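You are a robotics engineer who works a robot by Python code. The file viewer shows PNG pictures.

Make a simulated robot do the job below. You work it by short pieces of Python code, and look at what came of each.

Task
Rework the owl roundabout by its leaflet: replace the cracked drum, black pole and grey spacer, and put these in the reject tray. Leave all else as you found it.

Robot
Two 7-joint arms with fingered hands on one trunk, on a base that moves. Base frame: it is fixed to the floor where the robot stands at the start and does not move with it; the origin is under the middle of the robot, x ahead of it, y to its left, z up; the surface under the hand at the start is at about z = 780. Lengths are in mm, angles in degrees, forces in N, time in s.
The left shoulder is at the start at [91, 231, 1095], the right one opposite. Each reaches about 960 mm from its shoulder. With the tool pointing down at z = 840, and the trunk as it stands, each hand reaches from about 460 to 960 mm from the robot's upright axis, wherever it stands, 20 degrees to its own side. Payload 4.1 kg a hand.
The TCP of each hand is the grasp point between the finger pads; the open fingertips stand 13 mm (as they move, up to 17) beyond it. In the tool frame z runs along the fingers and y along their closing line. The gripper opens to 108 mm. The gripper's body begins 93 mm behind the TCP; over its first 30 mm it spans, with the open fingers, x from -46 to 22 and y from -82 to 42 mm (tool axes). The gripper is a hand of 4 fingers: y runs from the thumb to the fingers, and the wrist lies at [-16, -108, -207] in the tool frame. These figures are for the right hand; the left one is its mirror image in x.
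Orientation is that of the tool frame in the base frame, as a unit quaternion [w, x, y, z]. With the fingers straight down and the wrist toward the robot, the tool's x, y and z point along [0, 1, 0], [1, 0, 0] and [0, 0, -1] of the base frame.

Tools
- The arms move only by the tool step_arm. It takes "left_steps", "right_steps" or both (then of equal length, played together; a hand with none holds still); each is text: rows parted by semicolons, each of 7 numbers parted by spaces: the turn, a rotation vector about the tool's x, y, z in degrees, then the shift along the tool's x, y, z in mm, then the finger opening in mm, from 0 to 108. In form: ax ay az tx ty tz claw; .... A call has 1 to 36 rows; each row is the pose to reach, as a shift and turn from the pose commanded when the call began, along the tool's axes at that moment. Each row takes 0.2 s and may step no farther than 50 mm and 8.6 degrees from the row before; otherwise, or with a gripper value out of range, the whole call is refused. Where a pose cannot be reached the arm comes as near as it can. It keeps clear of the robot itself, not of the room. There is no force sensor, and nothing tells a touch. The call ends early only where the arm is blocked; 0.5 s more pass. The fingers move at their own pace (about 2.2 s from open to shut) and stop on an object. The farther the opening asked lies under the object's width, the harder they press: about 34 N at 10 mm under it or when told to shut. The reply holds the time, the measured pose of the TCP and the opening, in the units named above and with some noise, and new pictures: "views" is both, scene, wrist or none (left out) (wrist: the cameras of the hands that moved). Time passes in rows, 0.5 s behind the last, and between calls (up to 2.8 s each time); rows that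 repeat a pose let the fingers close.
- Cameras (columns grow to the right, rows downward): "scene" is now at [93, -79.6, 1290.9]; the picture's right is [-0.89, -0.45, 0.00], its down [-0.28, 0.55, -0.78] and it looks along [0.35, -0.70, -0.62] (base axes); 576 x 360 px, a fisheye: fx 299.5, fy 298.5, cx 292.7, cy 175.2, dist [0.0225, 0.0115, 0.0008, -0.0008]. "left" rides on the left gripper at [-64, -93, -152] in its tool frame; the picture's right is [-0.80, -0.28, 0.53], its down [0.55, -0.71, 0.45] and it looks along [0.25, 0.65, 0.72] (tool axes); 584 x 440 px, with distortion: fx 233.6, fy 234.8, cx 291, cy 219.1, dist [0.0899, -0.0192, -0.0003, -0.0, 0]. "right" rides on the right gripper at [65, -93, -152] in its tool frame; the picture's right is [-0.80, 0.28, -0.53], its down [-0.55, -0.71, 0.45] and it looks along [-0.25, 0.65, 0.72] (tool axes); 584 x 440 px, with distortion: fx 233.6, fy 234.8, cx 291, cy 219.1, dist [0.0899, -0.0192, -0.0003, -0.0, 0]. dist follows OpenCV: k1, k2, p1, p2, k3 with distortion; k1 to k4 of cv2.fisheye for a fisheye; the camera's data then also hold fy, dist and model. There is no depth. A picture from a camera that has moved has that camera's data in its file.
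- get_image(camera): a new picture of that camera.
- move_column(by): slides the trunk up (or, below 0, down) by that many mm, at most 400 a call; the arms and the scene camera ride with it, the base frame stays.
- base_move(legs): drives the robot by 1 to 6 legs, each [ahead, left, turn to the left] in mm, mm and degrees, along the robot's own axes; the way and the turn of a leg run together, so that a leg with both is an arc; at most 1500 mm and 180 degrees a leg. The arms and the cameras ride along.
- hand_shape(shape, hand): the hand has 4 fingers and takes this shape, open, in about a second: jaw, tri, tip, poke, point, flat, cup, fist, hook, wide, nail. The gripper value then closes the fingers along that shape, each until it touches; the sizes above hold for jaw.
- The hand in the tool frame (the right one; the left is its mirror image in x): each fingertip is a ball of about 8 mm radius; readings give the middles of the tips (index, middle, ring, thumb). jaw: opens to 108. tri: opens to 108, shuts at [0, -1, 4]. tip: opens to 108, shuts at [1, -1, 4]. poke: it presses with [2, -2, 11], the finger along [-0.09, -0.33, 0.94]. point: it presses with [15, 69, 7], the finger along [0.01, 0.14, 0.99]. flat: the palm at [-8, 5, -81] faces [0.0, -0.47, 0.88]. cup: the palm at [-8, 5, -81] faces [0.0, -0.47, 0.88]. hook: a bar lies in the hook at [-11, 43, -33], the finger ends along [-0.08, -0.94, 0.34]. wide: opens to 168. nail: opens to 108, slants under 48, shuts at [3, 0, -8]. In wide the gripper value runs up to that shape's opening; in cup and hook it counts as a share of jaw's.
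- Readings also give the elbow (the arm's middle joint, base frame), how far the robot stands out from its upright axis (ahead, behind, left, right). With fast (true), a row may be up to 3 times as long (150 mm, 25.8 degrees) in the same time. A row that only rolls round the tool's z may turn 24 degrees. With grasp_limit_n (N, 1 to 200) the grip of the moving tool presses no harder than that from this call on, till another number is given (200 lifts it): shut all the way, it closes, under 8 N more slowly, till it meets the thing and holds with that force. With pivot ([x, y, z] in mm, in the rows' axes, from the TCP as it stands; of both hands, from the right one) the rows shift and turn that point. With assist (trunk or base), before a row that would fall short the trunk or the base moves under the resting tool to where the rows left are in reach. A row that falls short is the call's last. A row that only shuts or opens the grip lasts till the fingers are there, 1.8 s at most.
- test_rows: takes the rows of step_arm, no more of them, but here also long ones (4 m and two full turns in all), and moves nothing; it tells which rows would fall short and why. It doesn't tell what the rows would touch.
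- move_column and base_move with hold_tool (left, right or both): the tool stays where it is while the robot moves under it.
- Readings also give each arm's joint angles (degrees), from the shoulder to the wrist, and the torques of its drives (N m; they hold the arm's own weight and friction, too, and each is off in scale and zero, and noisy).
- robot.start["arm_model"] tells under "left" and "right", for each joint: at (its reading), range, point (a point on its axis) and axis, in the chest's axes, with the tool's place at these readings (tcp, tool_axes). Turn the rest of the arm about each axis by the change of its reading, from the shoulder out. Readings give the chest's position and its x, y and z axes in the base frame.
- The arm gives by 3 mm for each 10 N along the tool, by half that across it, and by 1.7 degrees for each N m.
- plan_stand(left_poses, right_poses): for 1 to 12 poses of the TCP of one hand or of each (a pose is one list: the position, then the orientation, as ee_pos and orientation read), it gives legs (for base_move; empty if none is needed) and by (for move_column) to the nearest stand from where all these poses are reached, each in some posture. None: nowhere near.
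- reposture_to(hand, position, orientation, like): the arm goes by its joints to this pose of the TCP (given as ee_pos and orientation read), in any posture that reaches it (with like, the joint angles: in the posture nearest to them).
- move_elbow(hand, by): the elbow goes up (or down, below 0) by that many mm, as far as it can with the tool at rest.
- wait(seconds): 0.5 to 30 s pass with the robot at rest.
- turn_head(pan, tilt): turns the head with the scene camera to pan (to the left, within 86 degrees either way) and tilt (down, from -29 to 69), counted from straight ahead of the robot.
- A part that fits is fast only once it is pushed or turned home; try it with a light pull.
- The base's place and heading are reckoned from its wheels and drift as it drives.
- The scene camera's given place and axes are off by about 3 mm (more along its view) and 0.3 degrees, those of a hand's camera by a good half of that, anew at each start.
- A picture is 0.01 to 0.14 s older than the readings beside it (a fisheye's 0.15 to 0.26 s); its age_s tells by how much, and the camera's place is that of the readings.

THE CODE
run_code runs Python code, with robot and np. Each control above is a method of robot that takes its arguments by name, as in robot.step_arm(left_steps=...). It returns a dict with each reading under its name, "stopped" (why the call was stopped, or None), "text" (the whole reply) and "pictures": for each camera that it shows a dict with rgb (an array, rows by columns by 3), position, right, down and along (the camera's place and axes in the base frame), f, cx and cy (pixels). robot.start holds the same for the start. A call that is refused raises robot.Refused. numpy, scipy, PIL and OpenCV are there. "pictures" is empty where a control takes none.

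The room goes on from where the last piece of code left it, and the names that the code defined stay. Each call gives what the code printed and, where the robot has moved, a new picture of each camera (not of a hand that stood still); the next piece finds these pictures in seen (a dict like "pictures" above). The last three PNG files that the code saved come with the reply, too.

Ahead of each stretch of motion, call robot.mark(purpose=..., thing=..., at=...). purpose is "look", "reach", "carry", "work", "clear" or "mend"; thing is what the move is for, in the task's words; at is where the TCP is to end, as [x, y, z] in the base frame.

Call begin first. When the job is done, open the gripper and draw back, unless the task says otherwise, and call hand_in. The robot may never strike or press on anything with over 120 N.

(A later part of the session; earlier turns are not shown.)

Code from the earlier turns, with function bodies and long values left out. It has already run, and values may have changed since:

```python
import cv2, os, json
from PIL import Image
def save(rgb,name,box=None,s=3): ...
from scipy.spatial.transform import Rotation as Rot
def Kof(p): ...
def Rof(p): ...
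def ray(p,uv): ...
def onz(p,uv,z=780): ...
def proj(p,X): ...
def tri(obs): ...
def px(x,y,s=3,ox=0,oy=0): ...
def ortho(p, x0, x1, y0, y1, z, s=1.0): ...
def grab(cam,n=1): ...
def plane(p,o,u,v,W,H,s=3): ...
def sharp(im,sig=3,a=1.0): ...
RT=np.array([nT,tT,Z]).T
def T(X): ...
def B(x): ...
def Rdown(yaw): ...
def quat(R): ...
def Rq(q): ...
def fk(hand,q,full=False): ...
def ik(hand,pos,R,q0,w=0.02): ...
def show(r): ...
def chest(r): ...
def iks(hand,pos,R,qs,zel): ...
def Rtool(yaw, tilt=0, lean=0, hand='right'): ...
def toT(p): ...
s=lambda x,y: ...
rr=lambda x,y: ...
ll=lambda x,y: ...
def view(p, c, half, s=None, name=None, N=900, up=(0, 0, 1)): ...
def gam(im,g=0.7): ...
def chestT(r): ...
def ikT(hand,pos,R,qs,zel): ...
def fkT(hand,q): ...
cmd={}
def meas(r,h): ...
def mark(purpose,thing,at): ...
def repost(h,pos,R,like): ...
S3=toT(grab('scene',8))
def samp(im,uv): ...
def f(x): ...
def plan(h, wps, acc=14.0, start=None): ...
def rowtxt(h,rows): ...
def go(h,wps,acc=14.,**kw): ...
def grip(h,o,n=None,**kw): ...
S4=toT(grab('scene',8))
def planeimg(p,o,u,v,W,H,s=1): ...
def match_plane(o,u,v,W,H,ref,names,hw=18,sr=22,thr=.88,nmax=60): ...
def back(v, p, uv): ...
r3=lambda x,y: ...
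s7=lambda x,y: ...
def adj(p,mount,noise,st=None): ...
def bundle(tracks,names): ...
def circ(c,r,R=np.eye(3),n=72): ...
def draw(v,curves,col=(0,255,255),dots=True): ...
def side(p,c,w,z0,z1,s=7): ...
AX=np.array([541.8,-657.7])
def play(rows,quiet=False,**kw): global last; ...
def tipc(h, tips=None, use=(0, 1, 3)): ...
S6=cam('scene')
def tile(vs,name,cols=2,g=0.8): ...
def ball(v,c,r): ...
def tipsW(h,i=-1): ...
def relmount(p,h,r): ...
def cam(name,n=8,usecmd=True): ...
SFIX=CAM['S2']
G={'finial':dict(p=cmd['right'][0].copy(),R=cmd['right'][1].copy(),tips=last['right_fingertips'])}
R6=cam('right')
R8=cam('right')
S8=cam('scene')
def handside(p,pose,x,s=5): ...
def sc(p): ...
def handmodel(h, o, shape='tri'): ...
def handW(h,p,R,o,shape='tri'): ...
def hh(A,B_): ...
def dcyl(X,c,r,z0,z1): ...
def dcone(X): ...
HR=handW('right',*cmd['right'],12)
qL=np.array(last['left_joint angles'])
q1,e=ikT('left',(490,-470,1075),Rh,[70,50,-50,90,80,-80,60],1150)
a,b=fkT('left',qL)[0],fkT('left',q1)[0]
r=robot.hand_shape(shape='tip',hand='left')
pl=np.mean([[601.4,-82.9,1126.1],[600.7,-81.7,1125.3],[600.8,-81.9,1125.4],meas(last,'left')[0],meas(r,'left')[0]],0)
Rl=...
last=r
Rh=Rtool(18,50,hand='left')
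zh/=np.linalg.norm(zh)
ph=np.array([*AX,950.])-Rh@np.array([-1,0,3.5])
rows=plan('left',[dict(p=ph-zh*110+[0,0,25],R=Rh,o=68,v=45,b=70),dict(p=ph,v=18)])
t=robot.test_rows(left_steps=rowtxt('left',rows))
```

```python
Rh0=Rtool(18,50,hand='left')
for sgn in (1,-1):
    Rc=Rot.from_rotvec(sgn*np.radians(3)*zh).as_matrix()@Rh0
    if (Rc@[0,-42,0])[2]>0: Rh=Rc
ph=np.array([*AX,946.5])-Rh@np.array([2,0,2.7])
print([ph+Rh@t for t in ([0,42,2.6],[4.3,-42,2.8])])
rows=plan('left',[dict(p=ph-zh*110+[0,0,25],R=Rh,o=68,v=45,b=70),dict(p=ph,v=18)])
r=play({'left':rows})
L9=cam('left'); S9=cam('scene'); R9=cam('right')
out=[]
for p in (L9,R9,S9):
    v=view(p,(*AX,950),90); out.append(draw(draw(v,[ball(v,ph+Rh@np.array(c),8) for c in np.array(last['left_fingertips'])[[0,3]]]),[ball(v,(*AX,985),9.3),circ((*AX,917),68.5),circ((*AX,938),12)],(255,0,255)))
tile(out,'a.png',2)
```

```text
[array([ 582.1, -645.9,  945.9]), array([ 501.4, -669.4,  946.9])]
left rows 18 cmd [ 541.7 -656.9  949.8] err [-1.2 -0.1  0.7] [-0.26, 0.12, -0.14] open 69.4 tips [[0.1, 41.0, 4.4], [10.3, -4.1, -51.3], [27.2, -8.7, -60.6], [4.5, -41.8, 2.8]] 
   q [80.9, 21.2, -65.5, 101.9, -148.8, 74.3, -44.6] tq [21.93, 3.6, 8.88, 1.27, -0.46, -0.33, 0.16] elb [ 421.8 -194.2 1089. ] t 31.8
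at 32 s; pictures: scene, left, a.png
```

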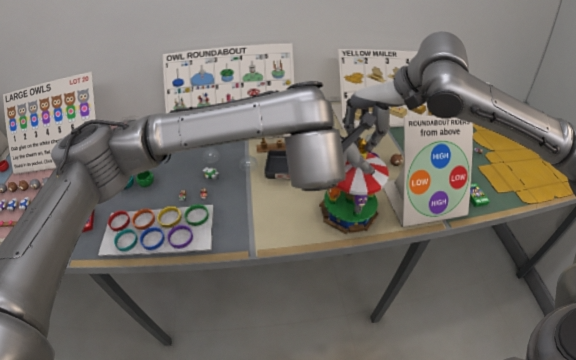

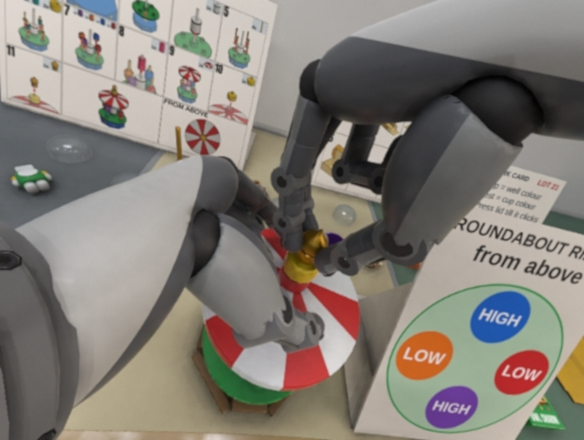

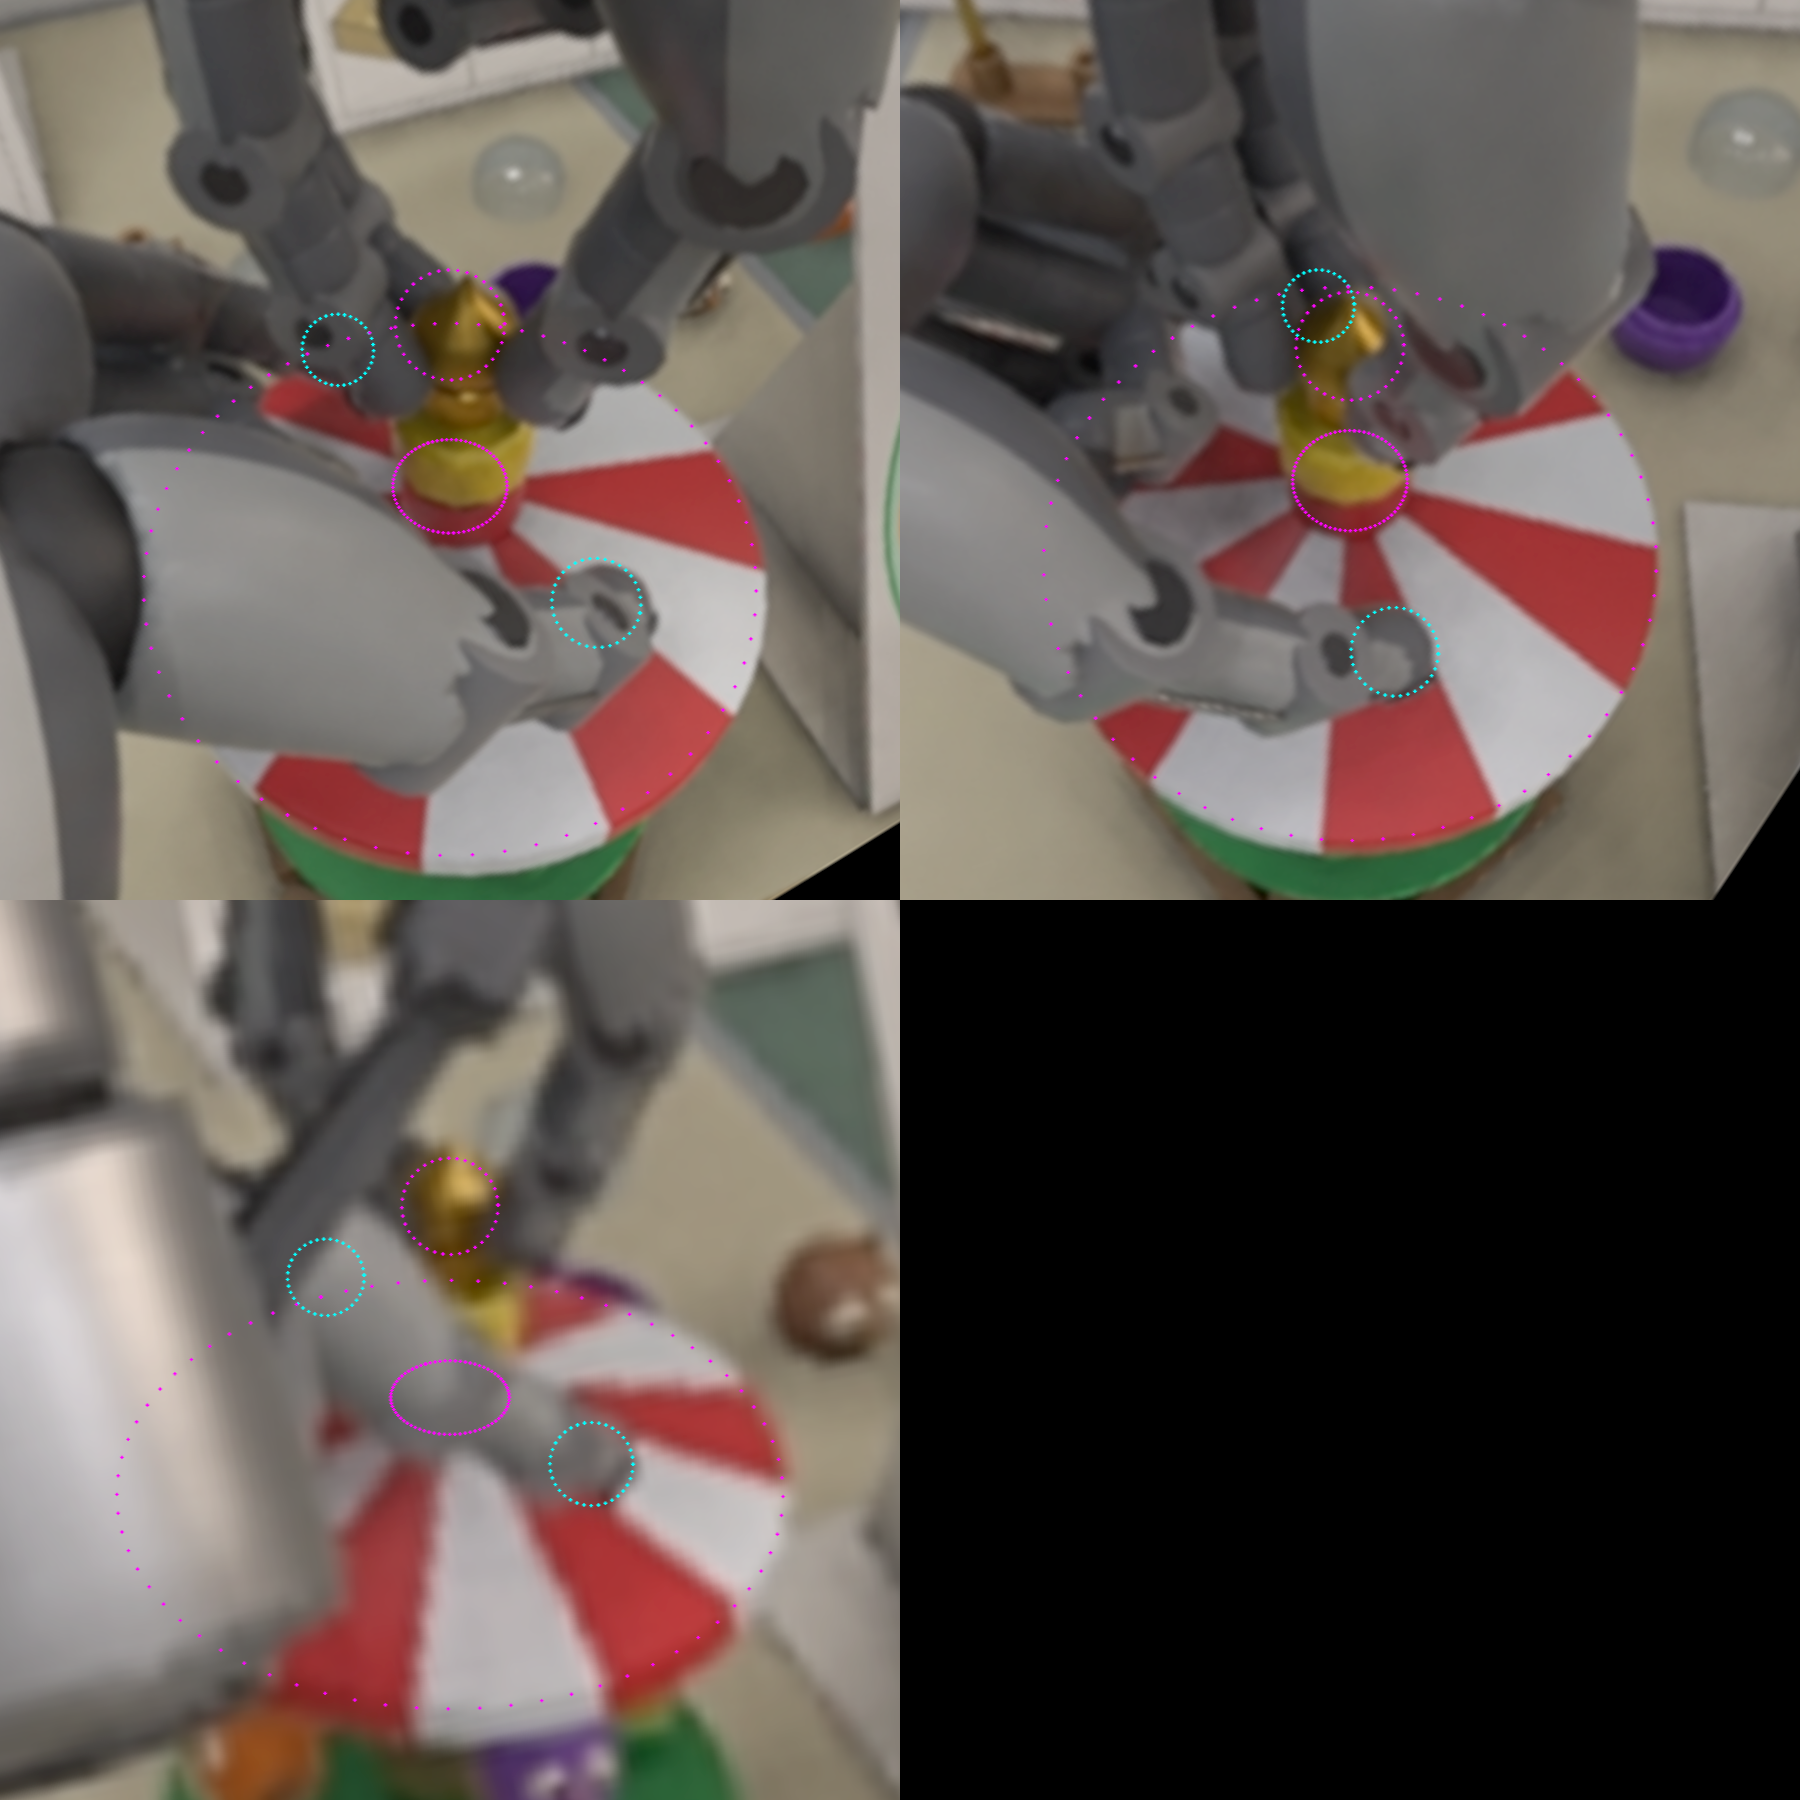

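```python
mark('work','canopy (hold the roundabout down)',ph-[0,0,14])
go('left',[dict(p=ph-[0,0,14],v=4)])
L10=cam('left'); R10=cam('right')
tile([view(R9,(*AX,930),90),view(R10,(*AX,930),90),view(L9,(*AX,930),90),view(L10,(*AX,930),90)],'a.png',2)
print(last['right_joint torques'],meas(last,'right')[0]-cmd['right'][0],last['right_fingertips'])
```

```text
left rows 4 cmd [ 541.7 -656.9  935.8] err [-0.2  0.1  3. ] [-0.15, -0.12, -0.11] open 69.7 tips [[-0.2, 41.5, 4.6], [10.3, -4.1, -51.3], [27.2, -8.7, -60.6], [4.5, -41.8, 2.8]] 
   q [79.8, 21.0, -66.4, 101.9, -150.3, 73.6, -44.1] tq [19.57, 2.89, 7.78, 1.36, -0.23, -0.07, 0.0] elb [ 423.1 -190.6 1079.8] t 33.1
[16.96, 9.57, 9.64, -1.88, -1.41, 0.61, 0.05] [ 0.6 -2.3 -0.1] [[9.7, 7.4, 3.2], [-9.5, 8.9, 2.8], [-26.7, -4.9, -71.0], [0.7, -10.6, 1.0]]
at 33 s; pictures: scene, left, a.png
```

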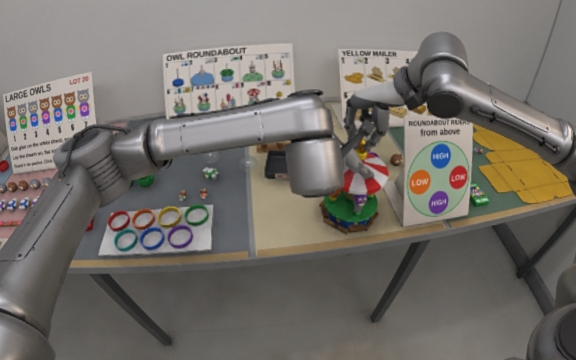

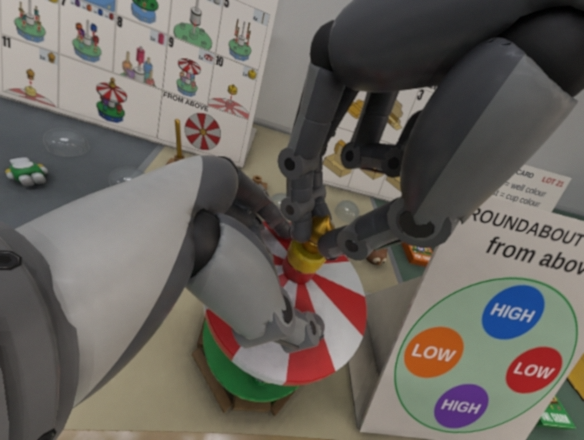

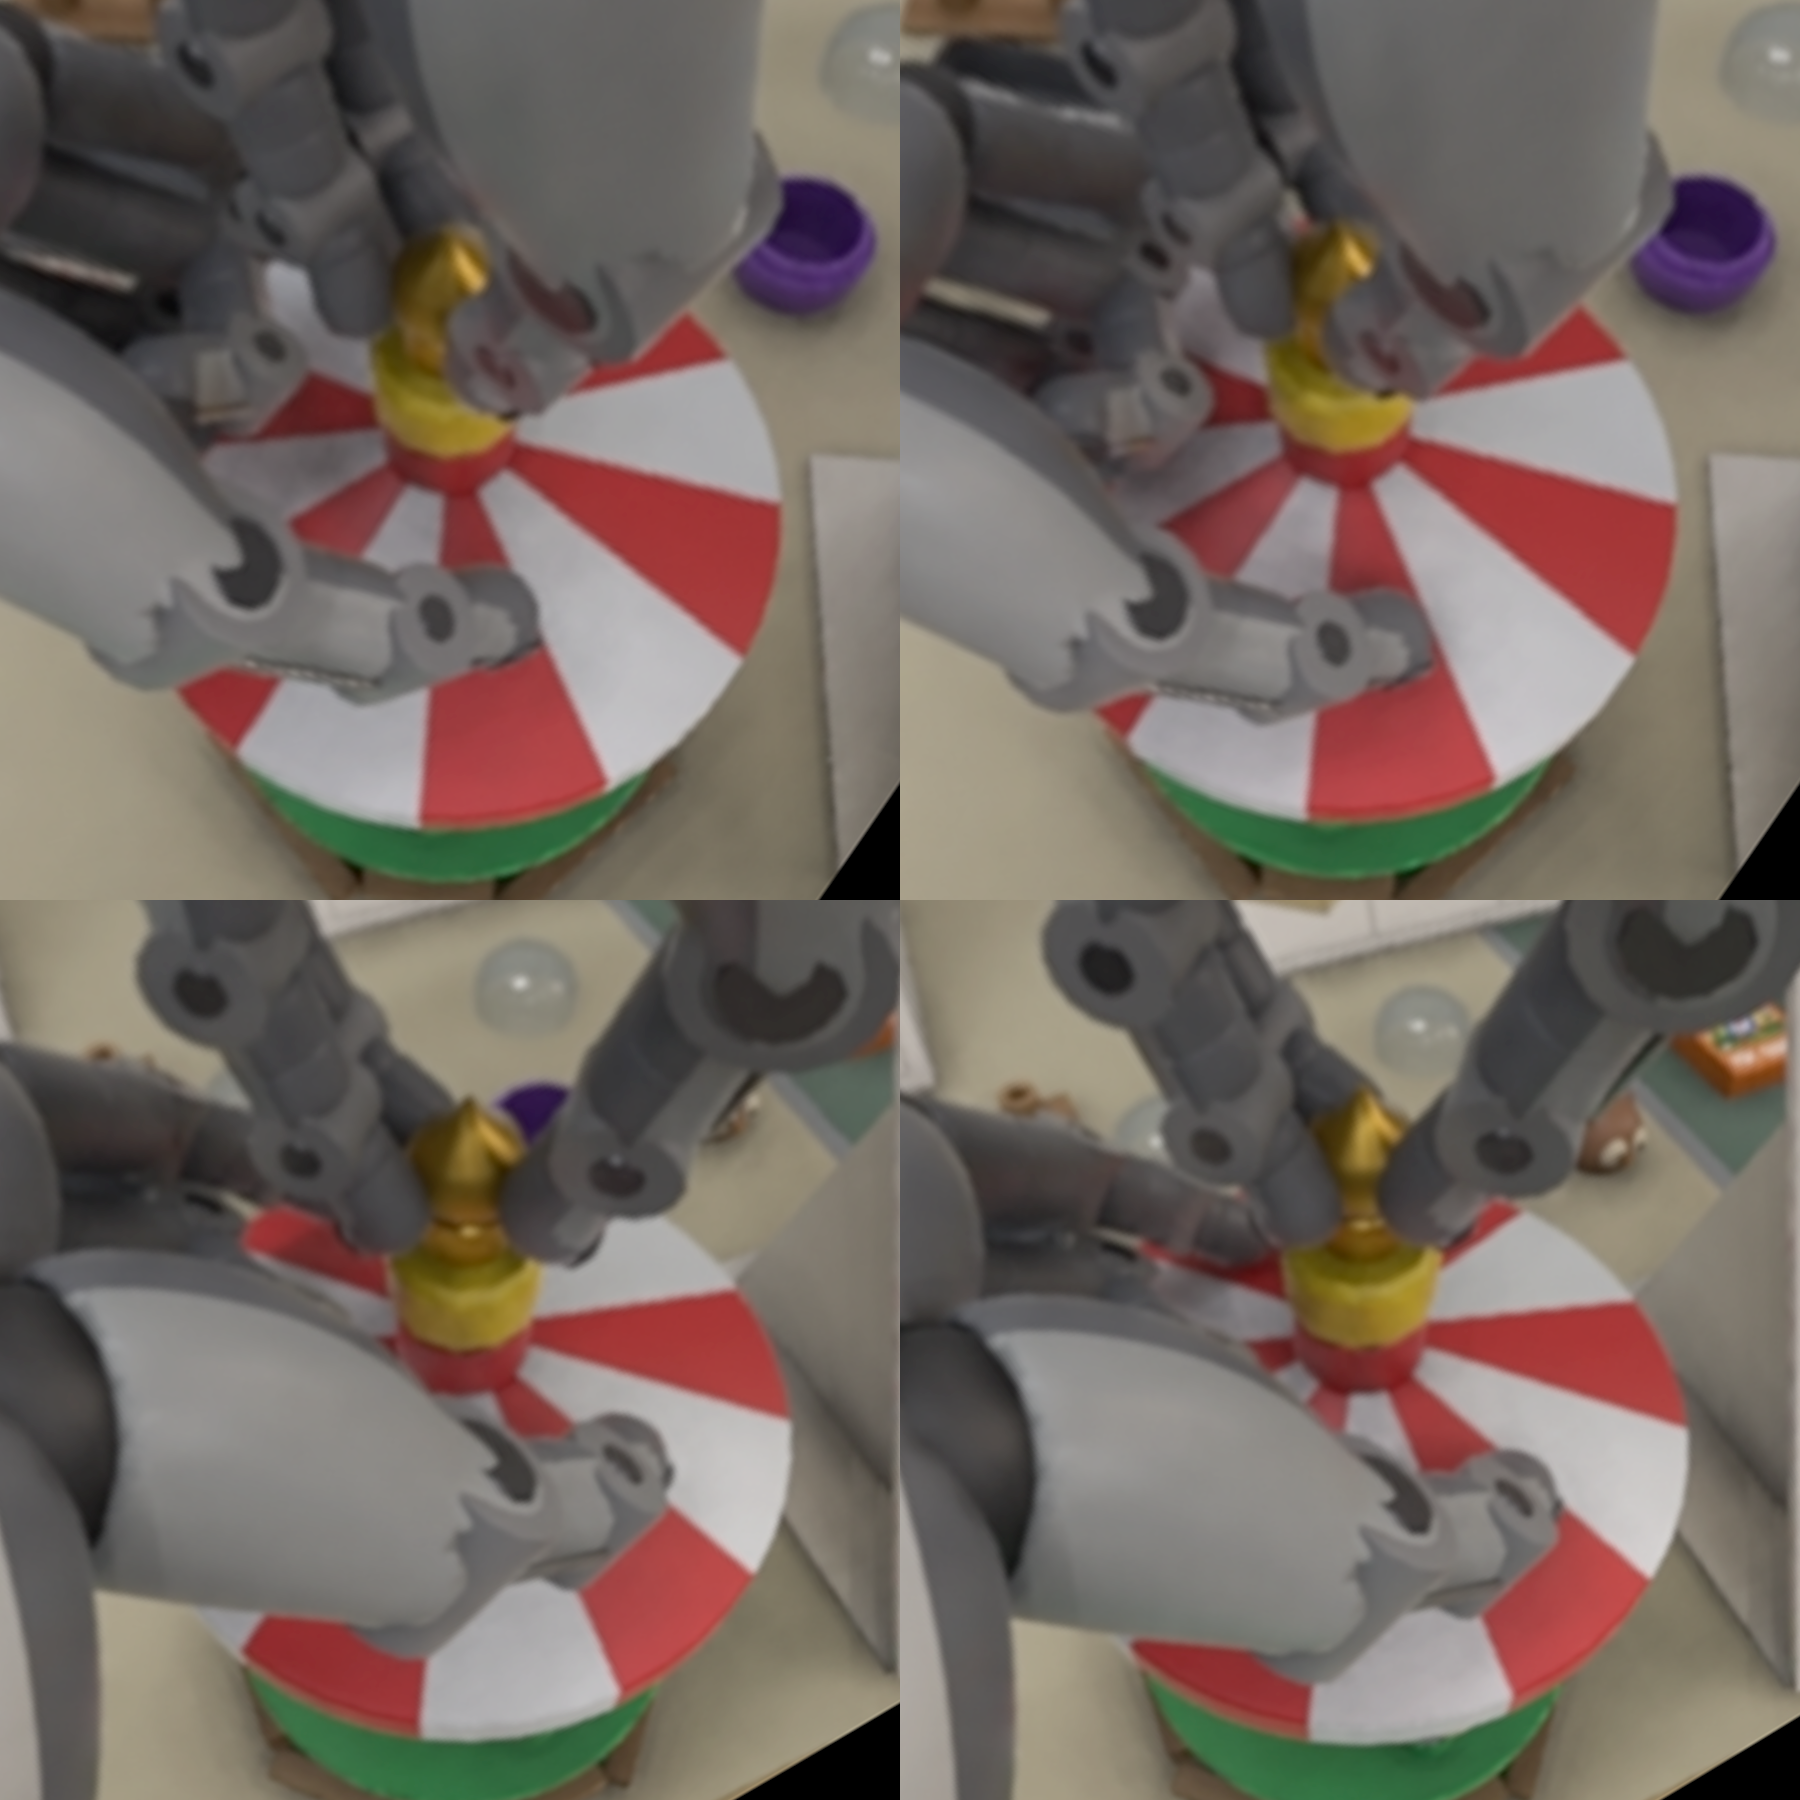

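```python
mark('work','finial',(540.5,-657.6,996))
go('right',[dict(p=(540.5,-657.6,996),v=2.5)]); print(tipc('right'))
print(last['left_joint torques'],meas(last,'left')[0]-cmd['left'][0],last['left_fingertips'])
L11=cam('left'); R11=cam('right')
tile([view(R10,(*AX,950),70),view(R11,(*AX,950),70),view(L10,(*AX,965),50),view(L11,(*AX,965),50)],'a.png',2)
```

```text
right rows 4 cmd [ 540.5 -657.6  996. ] err [-1.7 -0.2 -0.9] [0.0, 0.0, -0.01] open 2.8 tips [[7.3, 3.9, 3.5], [-11.3, 8.9, 5.1], [-26.7, -4.9, -71.0], [2.2, -4.4, -0.2]] 
   q [58.5, 72.5, -42.2, 127.4, 78.6, -68.3, 28.2] tq [17.86, 9.16, 10.72, -2.43, -2.12, 1.16, 0.01] elb [ 251.4 -996.2 1117.4] t 34.4
(array([4.9, 0.8]), np.float64(1.8836114139049638), np.float64(-2.8000000000000003))
[18.65, 2.94, 6.12, 1.03, 0.5, 0.28, -0.28] [-0.3  0.4  3.8] [[-0.3, 34.3, 4.1], [10.0, -4.3, -55.2], [27.0, -7.7, -62.7], [2.6, -36.4, 3.0]]
at 34 s; pictures: scene, right, left, a.png
```

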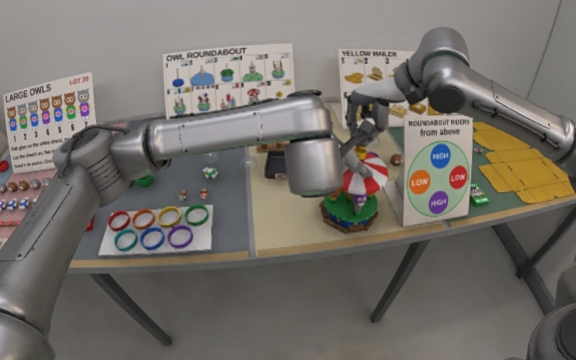

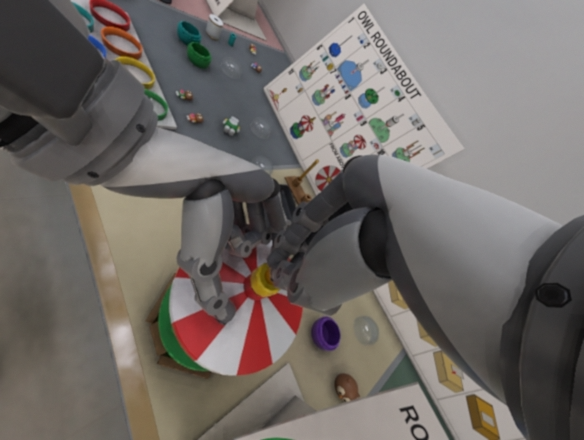

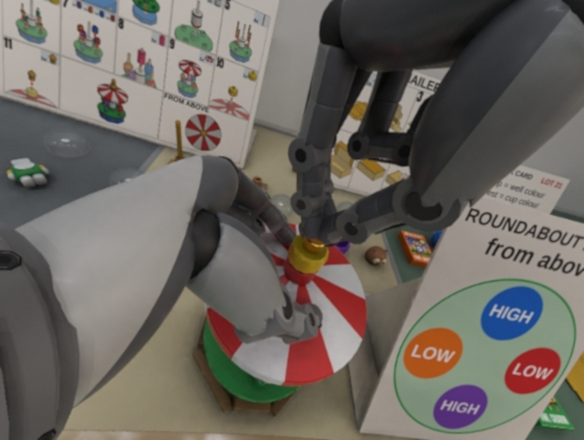

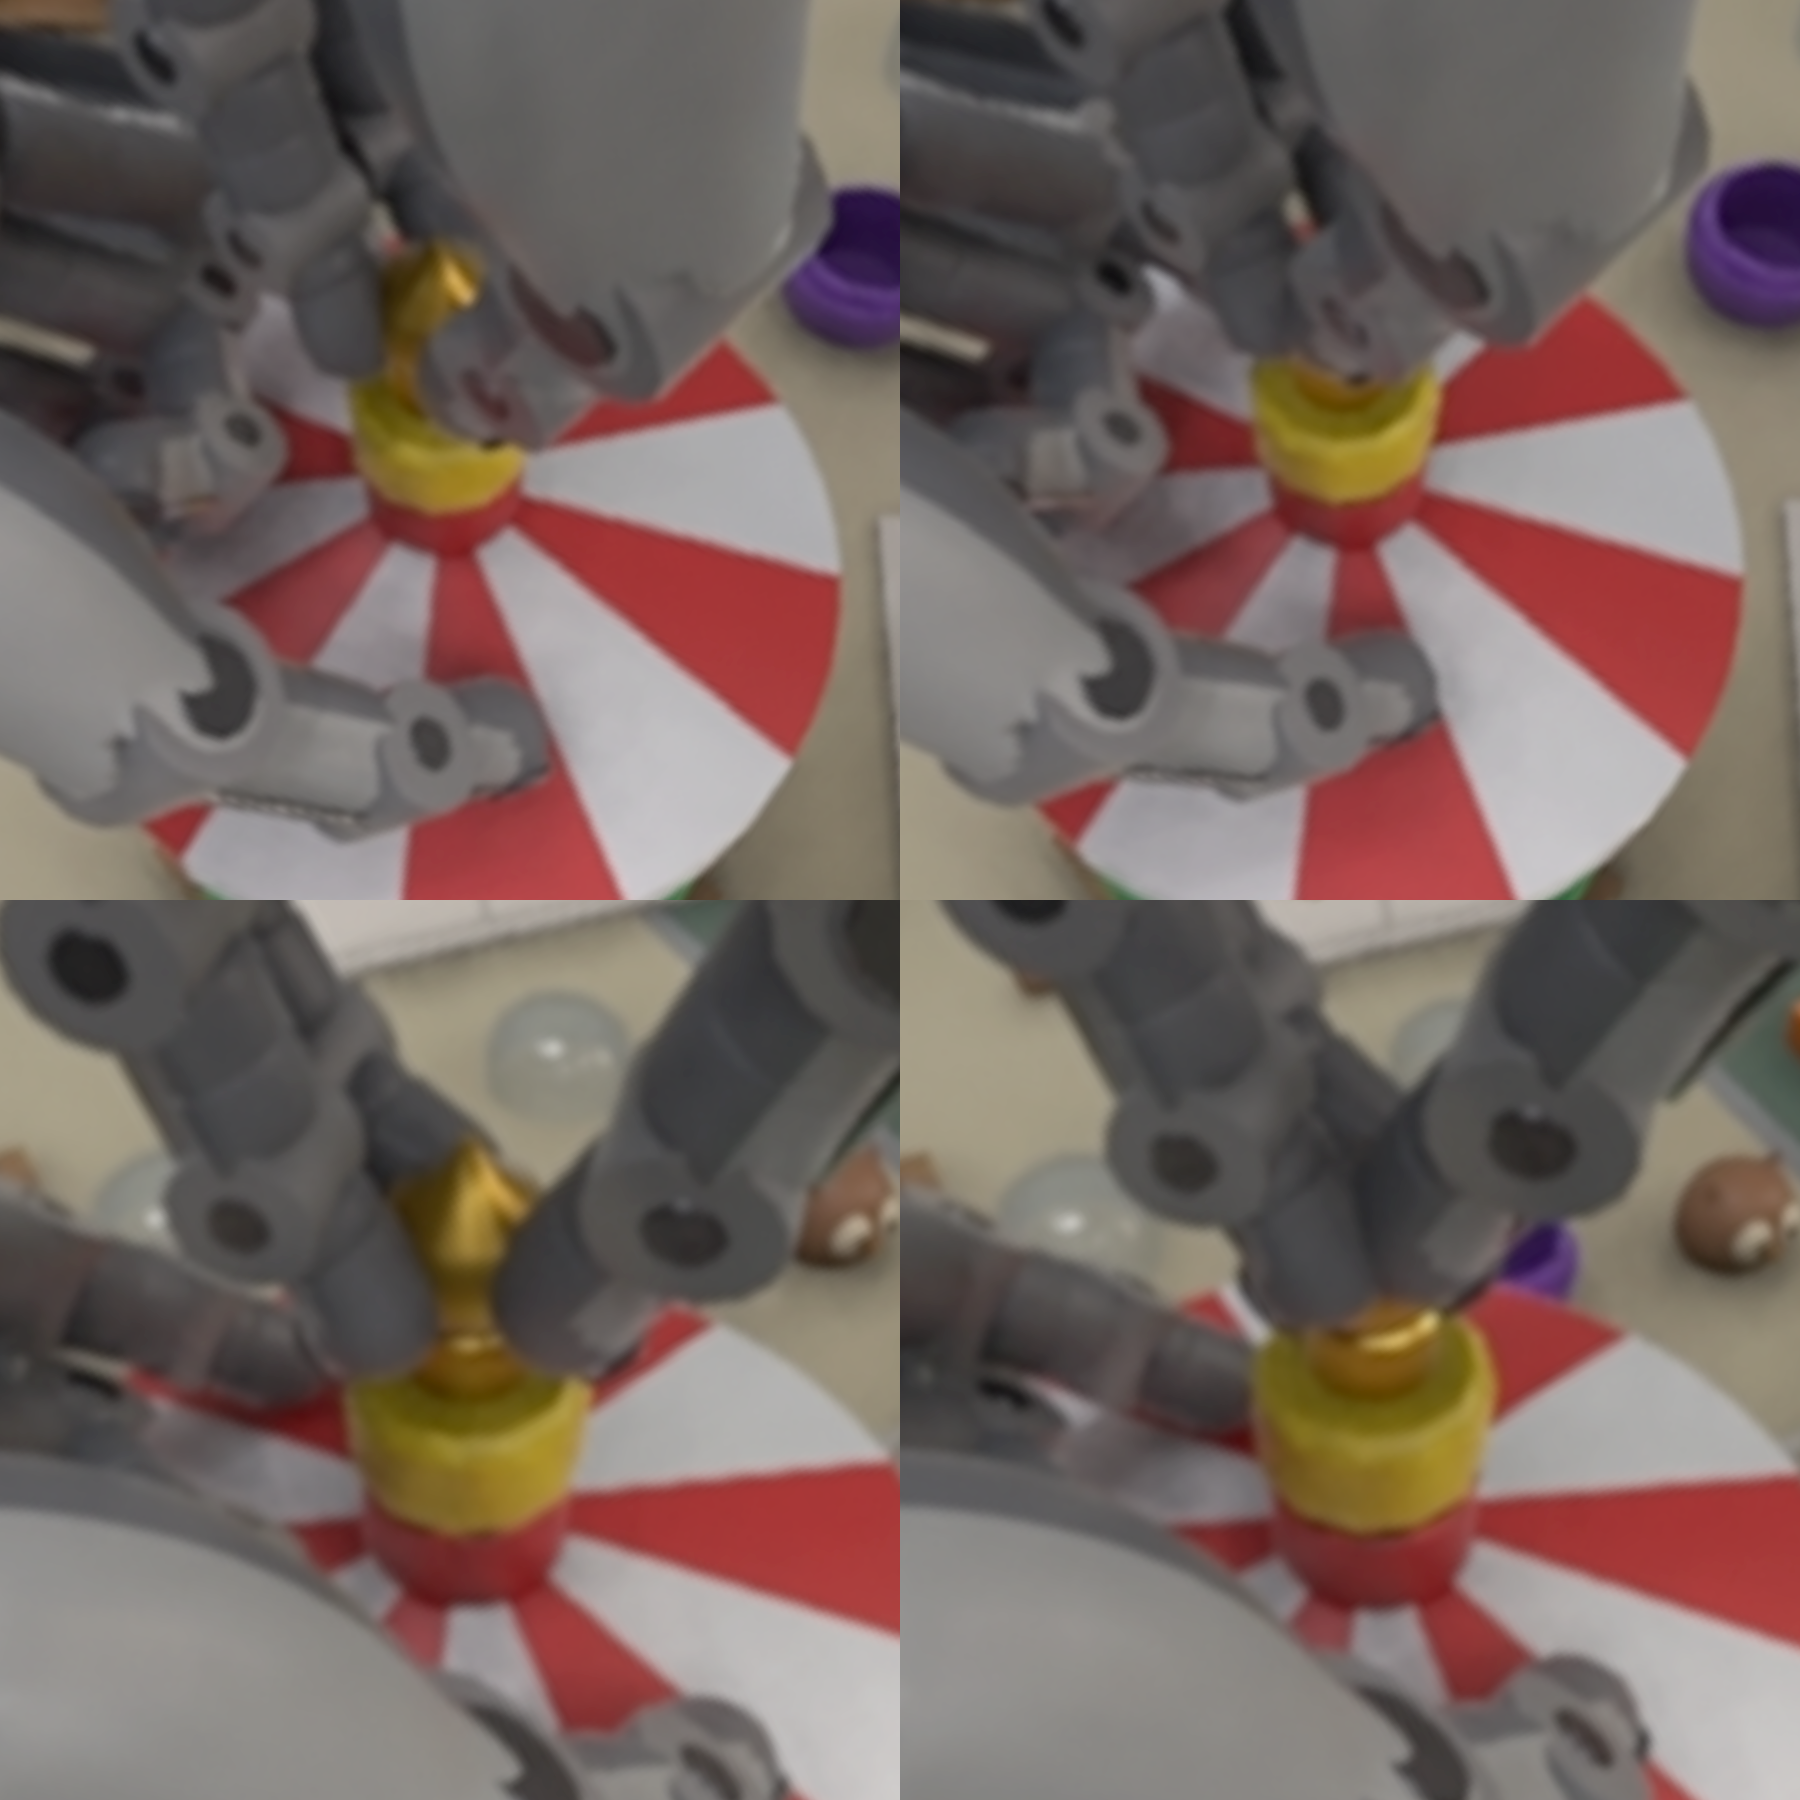

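```python
mark('mend','finial',(541,-657.8,980))
p=cmd['right'][0]; R=cmd['right'][1]
rows=[(p,R,30),(p,R,30)]+plan('right',[dict(p=(541,-657.8,980),o=30,v=6)])
play({'right':rows})
print(last['left_joint torques'],meas(last,'left')[0]-cmd['left'][0],last['left_fingertips'])
L12=cam('left'); R12=cam('right')
Image.fromarray(np.hstack([side(k,AX,35,925,1015,11) for k in (L12,R12)])).save('a.png')
```

```text
right rows 6 cmd [ 541.  -657.8  980. ] err [ 1.3 -0.  -0.2] [0.0, 0.0, -0.01] open 30.7 tips [[8.3, 22.9, 4.2], [-8.3, 21.3, 4.2], [-27.1, -7.9, -60.5], [-1.6, -23.9, 3.0]] 
   q [57.0, 71.9, -42.9, 127.5, 76.5, -67.3, 28.4] tq [17.09, 9.21, 9.21, -1.06, -1.47, 0.57, 0.05] elb [ 249.4 -994.2 1107.1] t 37.4
[19.74, 3.21, 7.68, 1.81, 0.0, 0.04, 0.02] [-0.4 -0.3  1.3] [[-1.8, 40.1, 5.5], [10.0, -4.3, -55.2], [27.3, -6.8, -63.0], [3.7, -40.4, 3.8]]
at 37 s; pictures: scene, right, left, a.png
```

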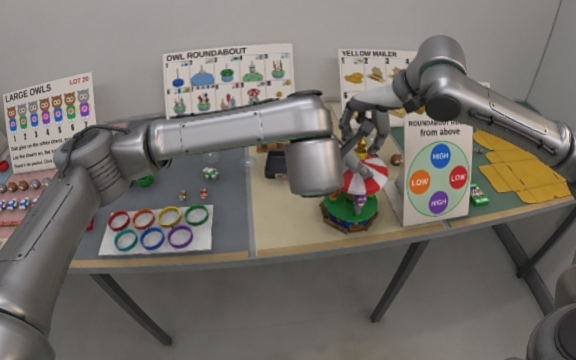

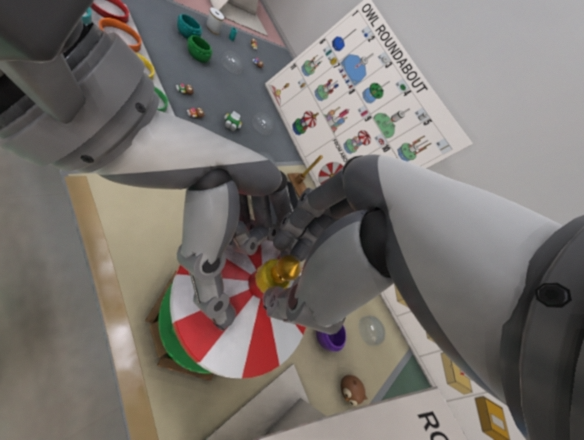

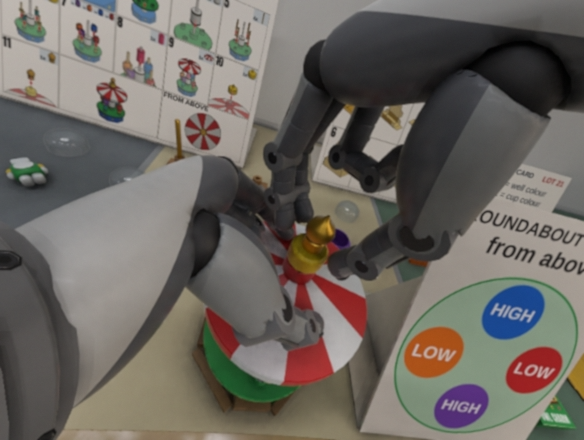

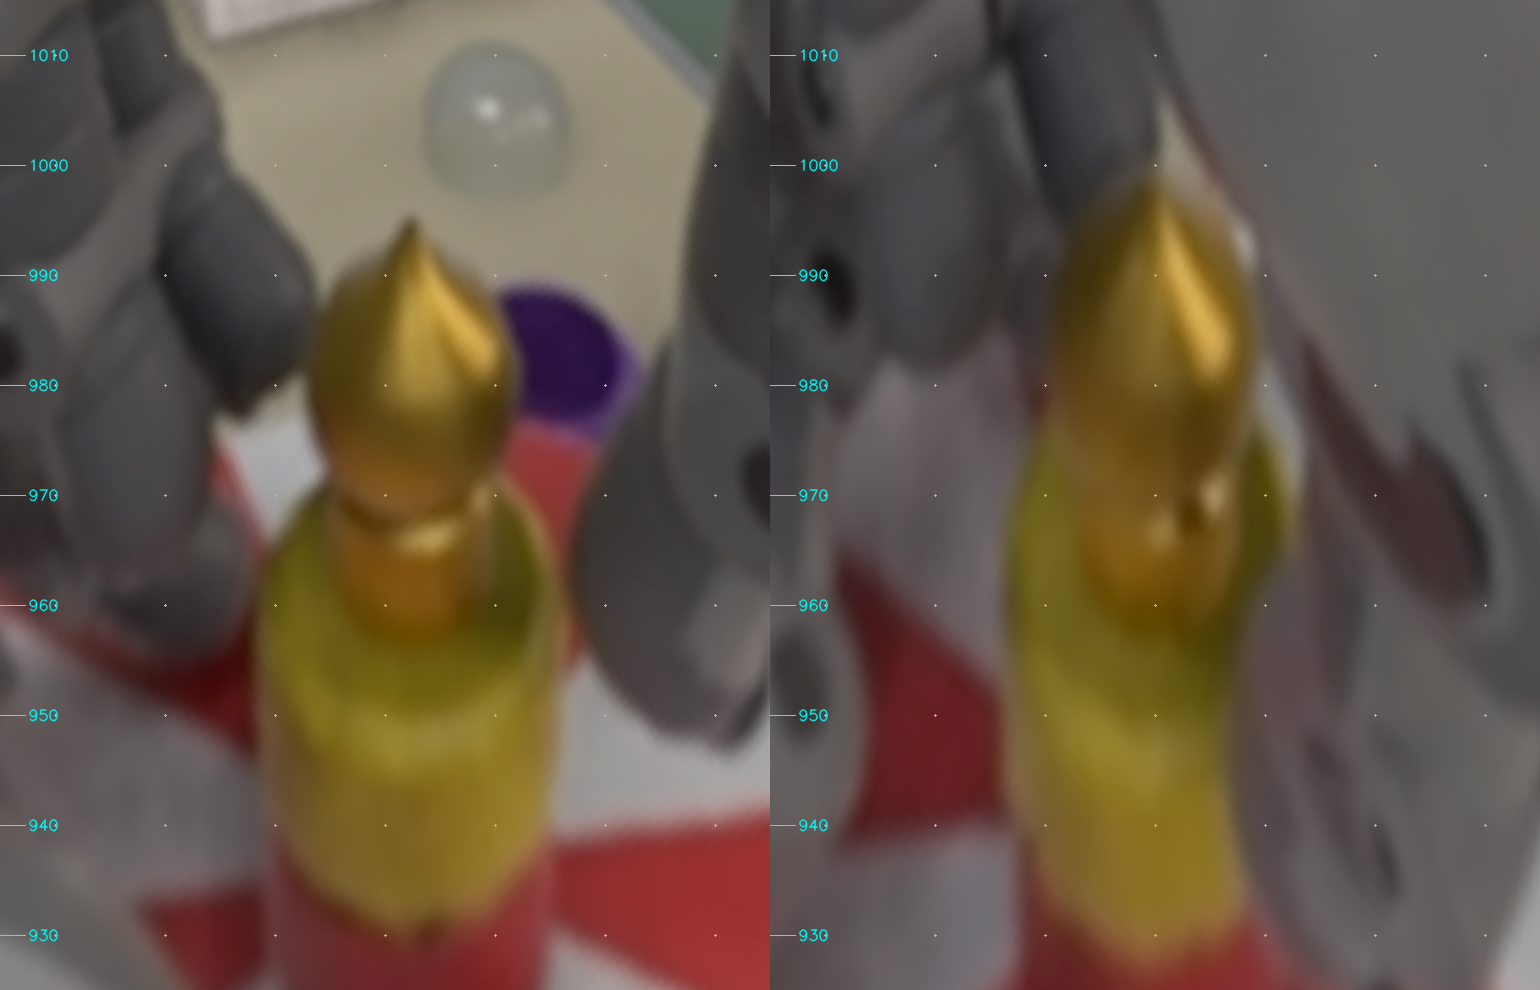

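```python
grip('right',0,20); print(tipc('right'))
print(last['left_joint torques'],meas(last,'left')[0]-cmd['left'][0],last['left_fingertips'])
L13=cam('left'); R13=cam('right')
tile([view(R12,(*AX,970),45),view(R13,(*AX,970),45),view(L12,(*AX,970),45),view(L13,(*AX,970),45)],'a.png',2)
```

```text
right rows 1 cmd [ 541.  -657.8  980. ] err [-0.8 -0.5 -1.7] [0.0, 0.0, -0.01] open 8.5 tips [[9.5, 6.8, 3.5], [-9.3, 10.3, 4.1], [-27.3, -8.1, -60.8], [-0.2, -14.3, 1.9]] 
   q [57.0, 71.9, -43.0, 127.6, 76.5, -67.3, 28.4] tq [16.5, 10.71, 10.05, -1.44, -1.73, 0.54, 0.08] elb [ 249.4 -994.2 1107.1] t 38.9
(array([ 0.4, -1.8]), np.float64(5.524531357340976), np.float64(-3.1666666666666665))
[19.99, 3.11, 7.13, 1.4, 0.11, 0.12, -0.07] [-0.2 -0.1  1.4] [[-1.8, 40.1, 5.5], [10.0, -4.3, -55.2], [27.3, -6.8, -63.0], [3.7, -40.4, 3.8]]
at 39 s; pictures: scene, right, a.png
```

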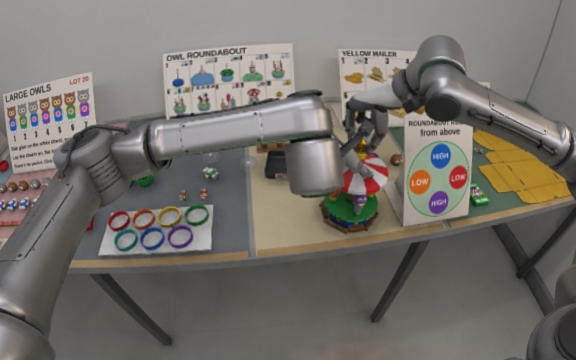

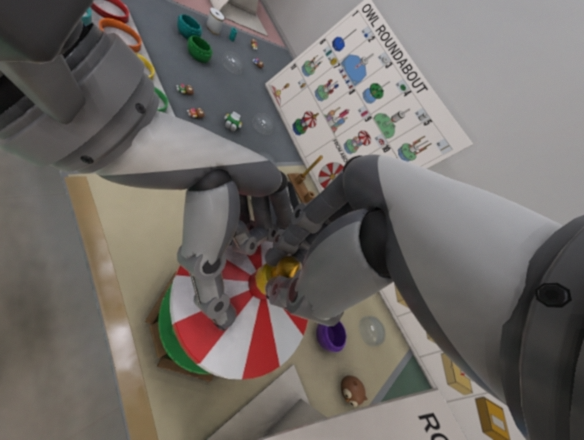

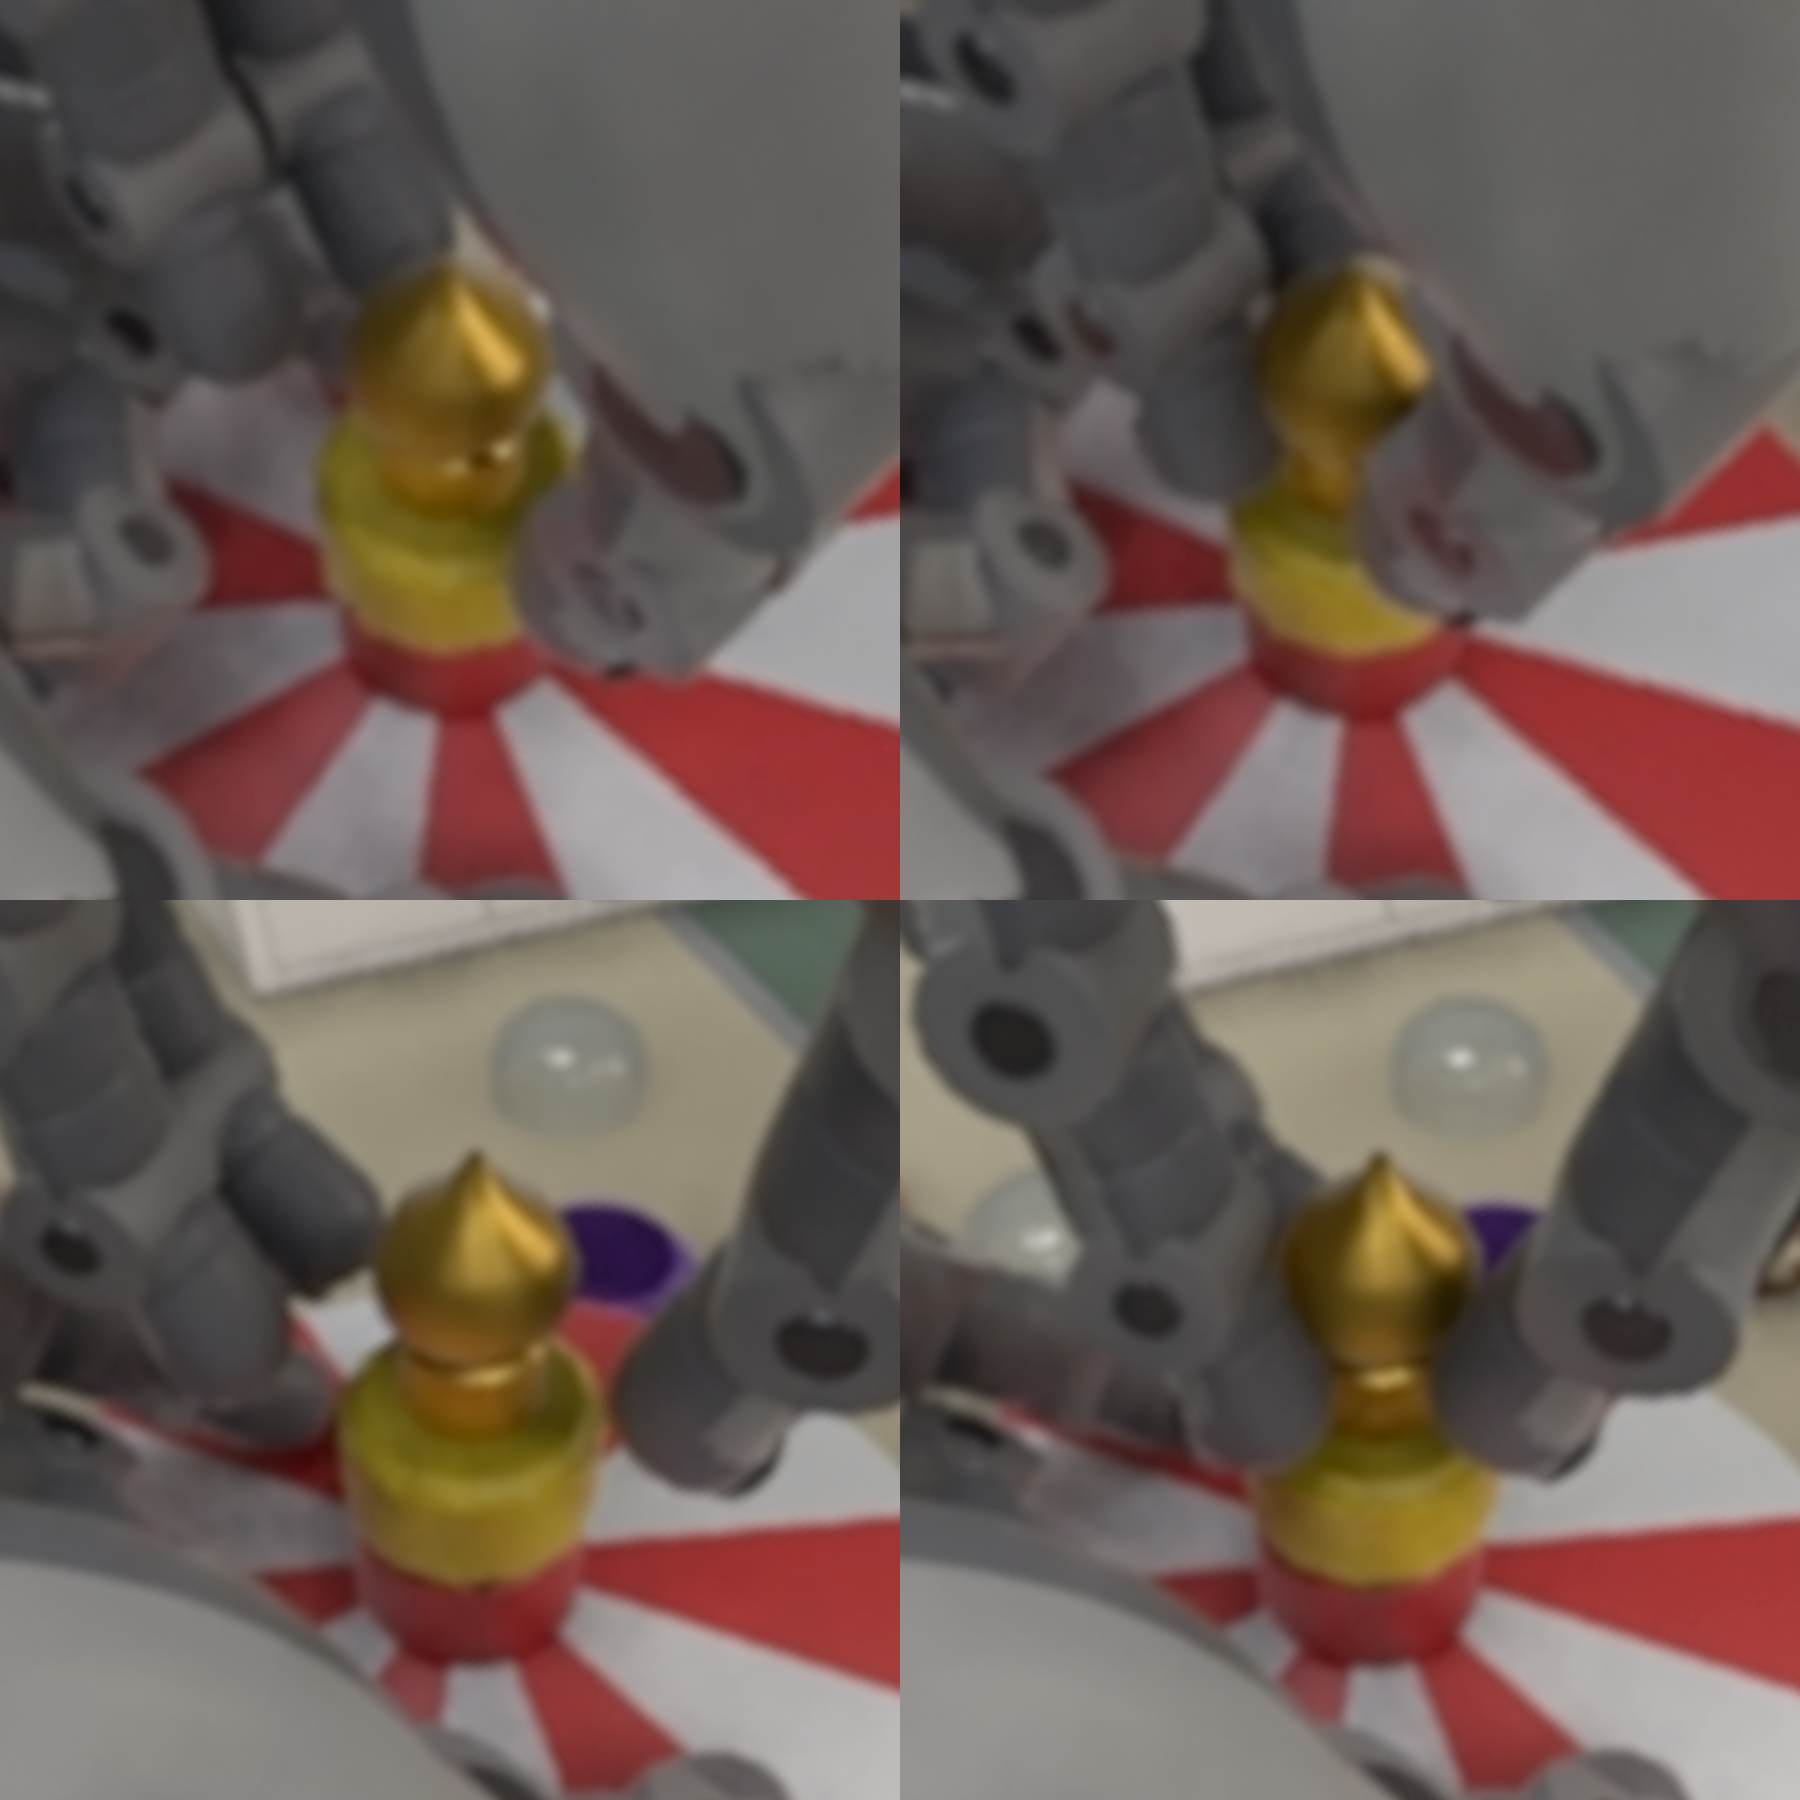

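```python
G['finial']=dict(p=cmd['right'][0].copy(),R=cmd['right'][1].copy(),tips=last['right_fingertips'])
mark('work','finial',(541,-657.8,989))
pl,Rl=cmd['left']
play({'right':plan('right',[dict(p=(541,-657.8,989),v=2.5)]),'left':[(pl-[0,0,1.2],Rl,68)]}); print(tipc('right'))
L14=cam('left'); R14=cam('right')
tile([view(R13,(*AX,970),45),view(R14,(*AX,970),45),view(L13,(*AX,970),45),view(L14,(*AX,970),45)],'a.png',2)
```

```text
right rows 4 cmd [ 541.  -657.8  989. ] err [0.2 0.9 0. ] [0.0, 0.0, -0.01] open 5.4 tips [[7.9, 2.1, 2.5], [-11.0, 8.1, 4.3], [-26.8, -4.4, -71.0], [1.5, -8.1, 1.6]] 
   q [58.1, 72.0, -42.5, 127.3, 77.7, -68.1, 28.4] tq [16.64, 8.96, 9.56, -1.5, -1.4, 0.57, 0.04] elb [ 252.3 -991.8 1115.1] t 40.2
left rows 4 cmd [ 541.7 -656.9  934.6] err [-0.5 -0.   2.3] [-0.22, -0.03, -0.07] open 68.4 tips [[-1.8, 40.1, 5.5], [9.4, -3.8, -54.1], [27.3, -6.8, -63.0], [3.7, -40.4, 3.8]] 
   q [79.8, 21.0, -66.4, 101.9, -150.2, 73.6, -44.1] tq [18.97, 3.22, 6.82, 1.19, 0.17, 0.25, -0.09] elb [ 420.2 -194.3 1079.4] t 40.2
(array([ 2.9, -1. ]), np.float64(2.567258156238454), np.float64(-2.8000000000000003))
at 40 s; pictures: scene, right, a.png
```

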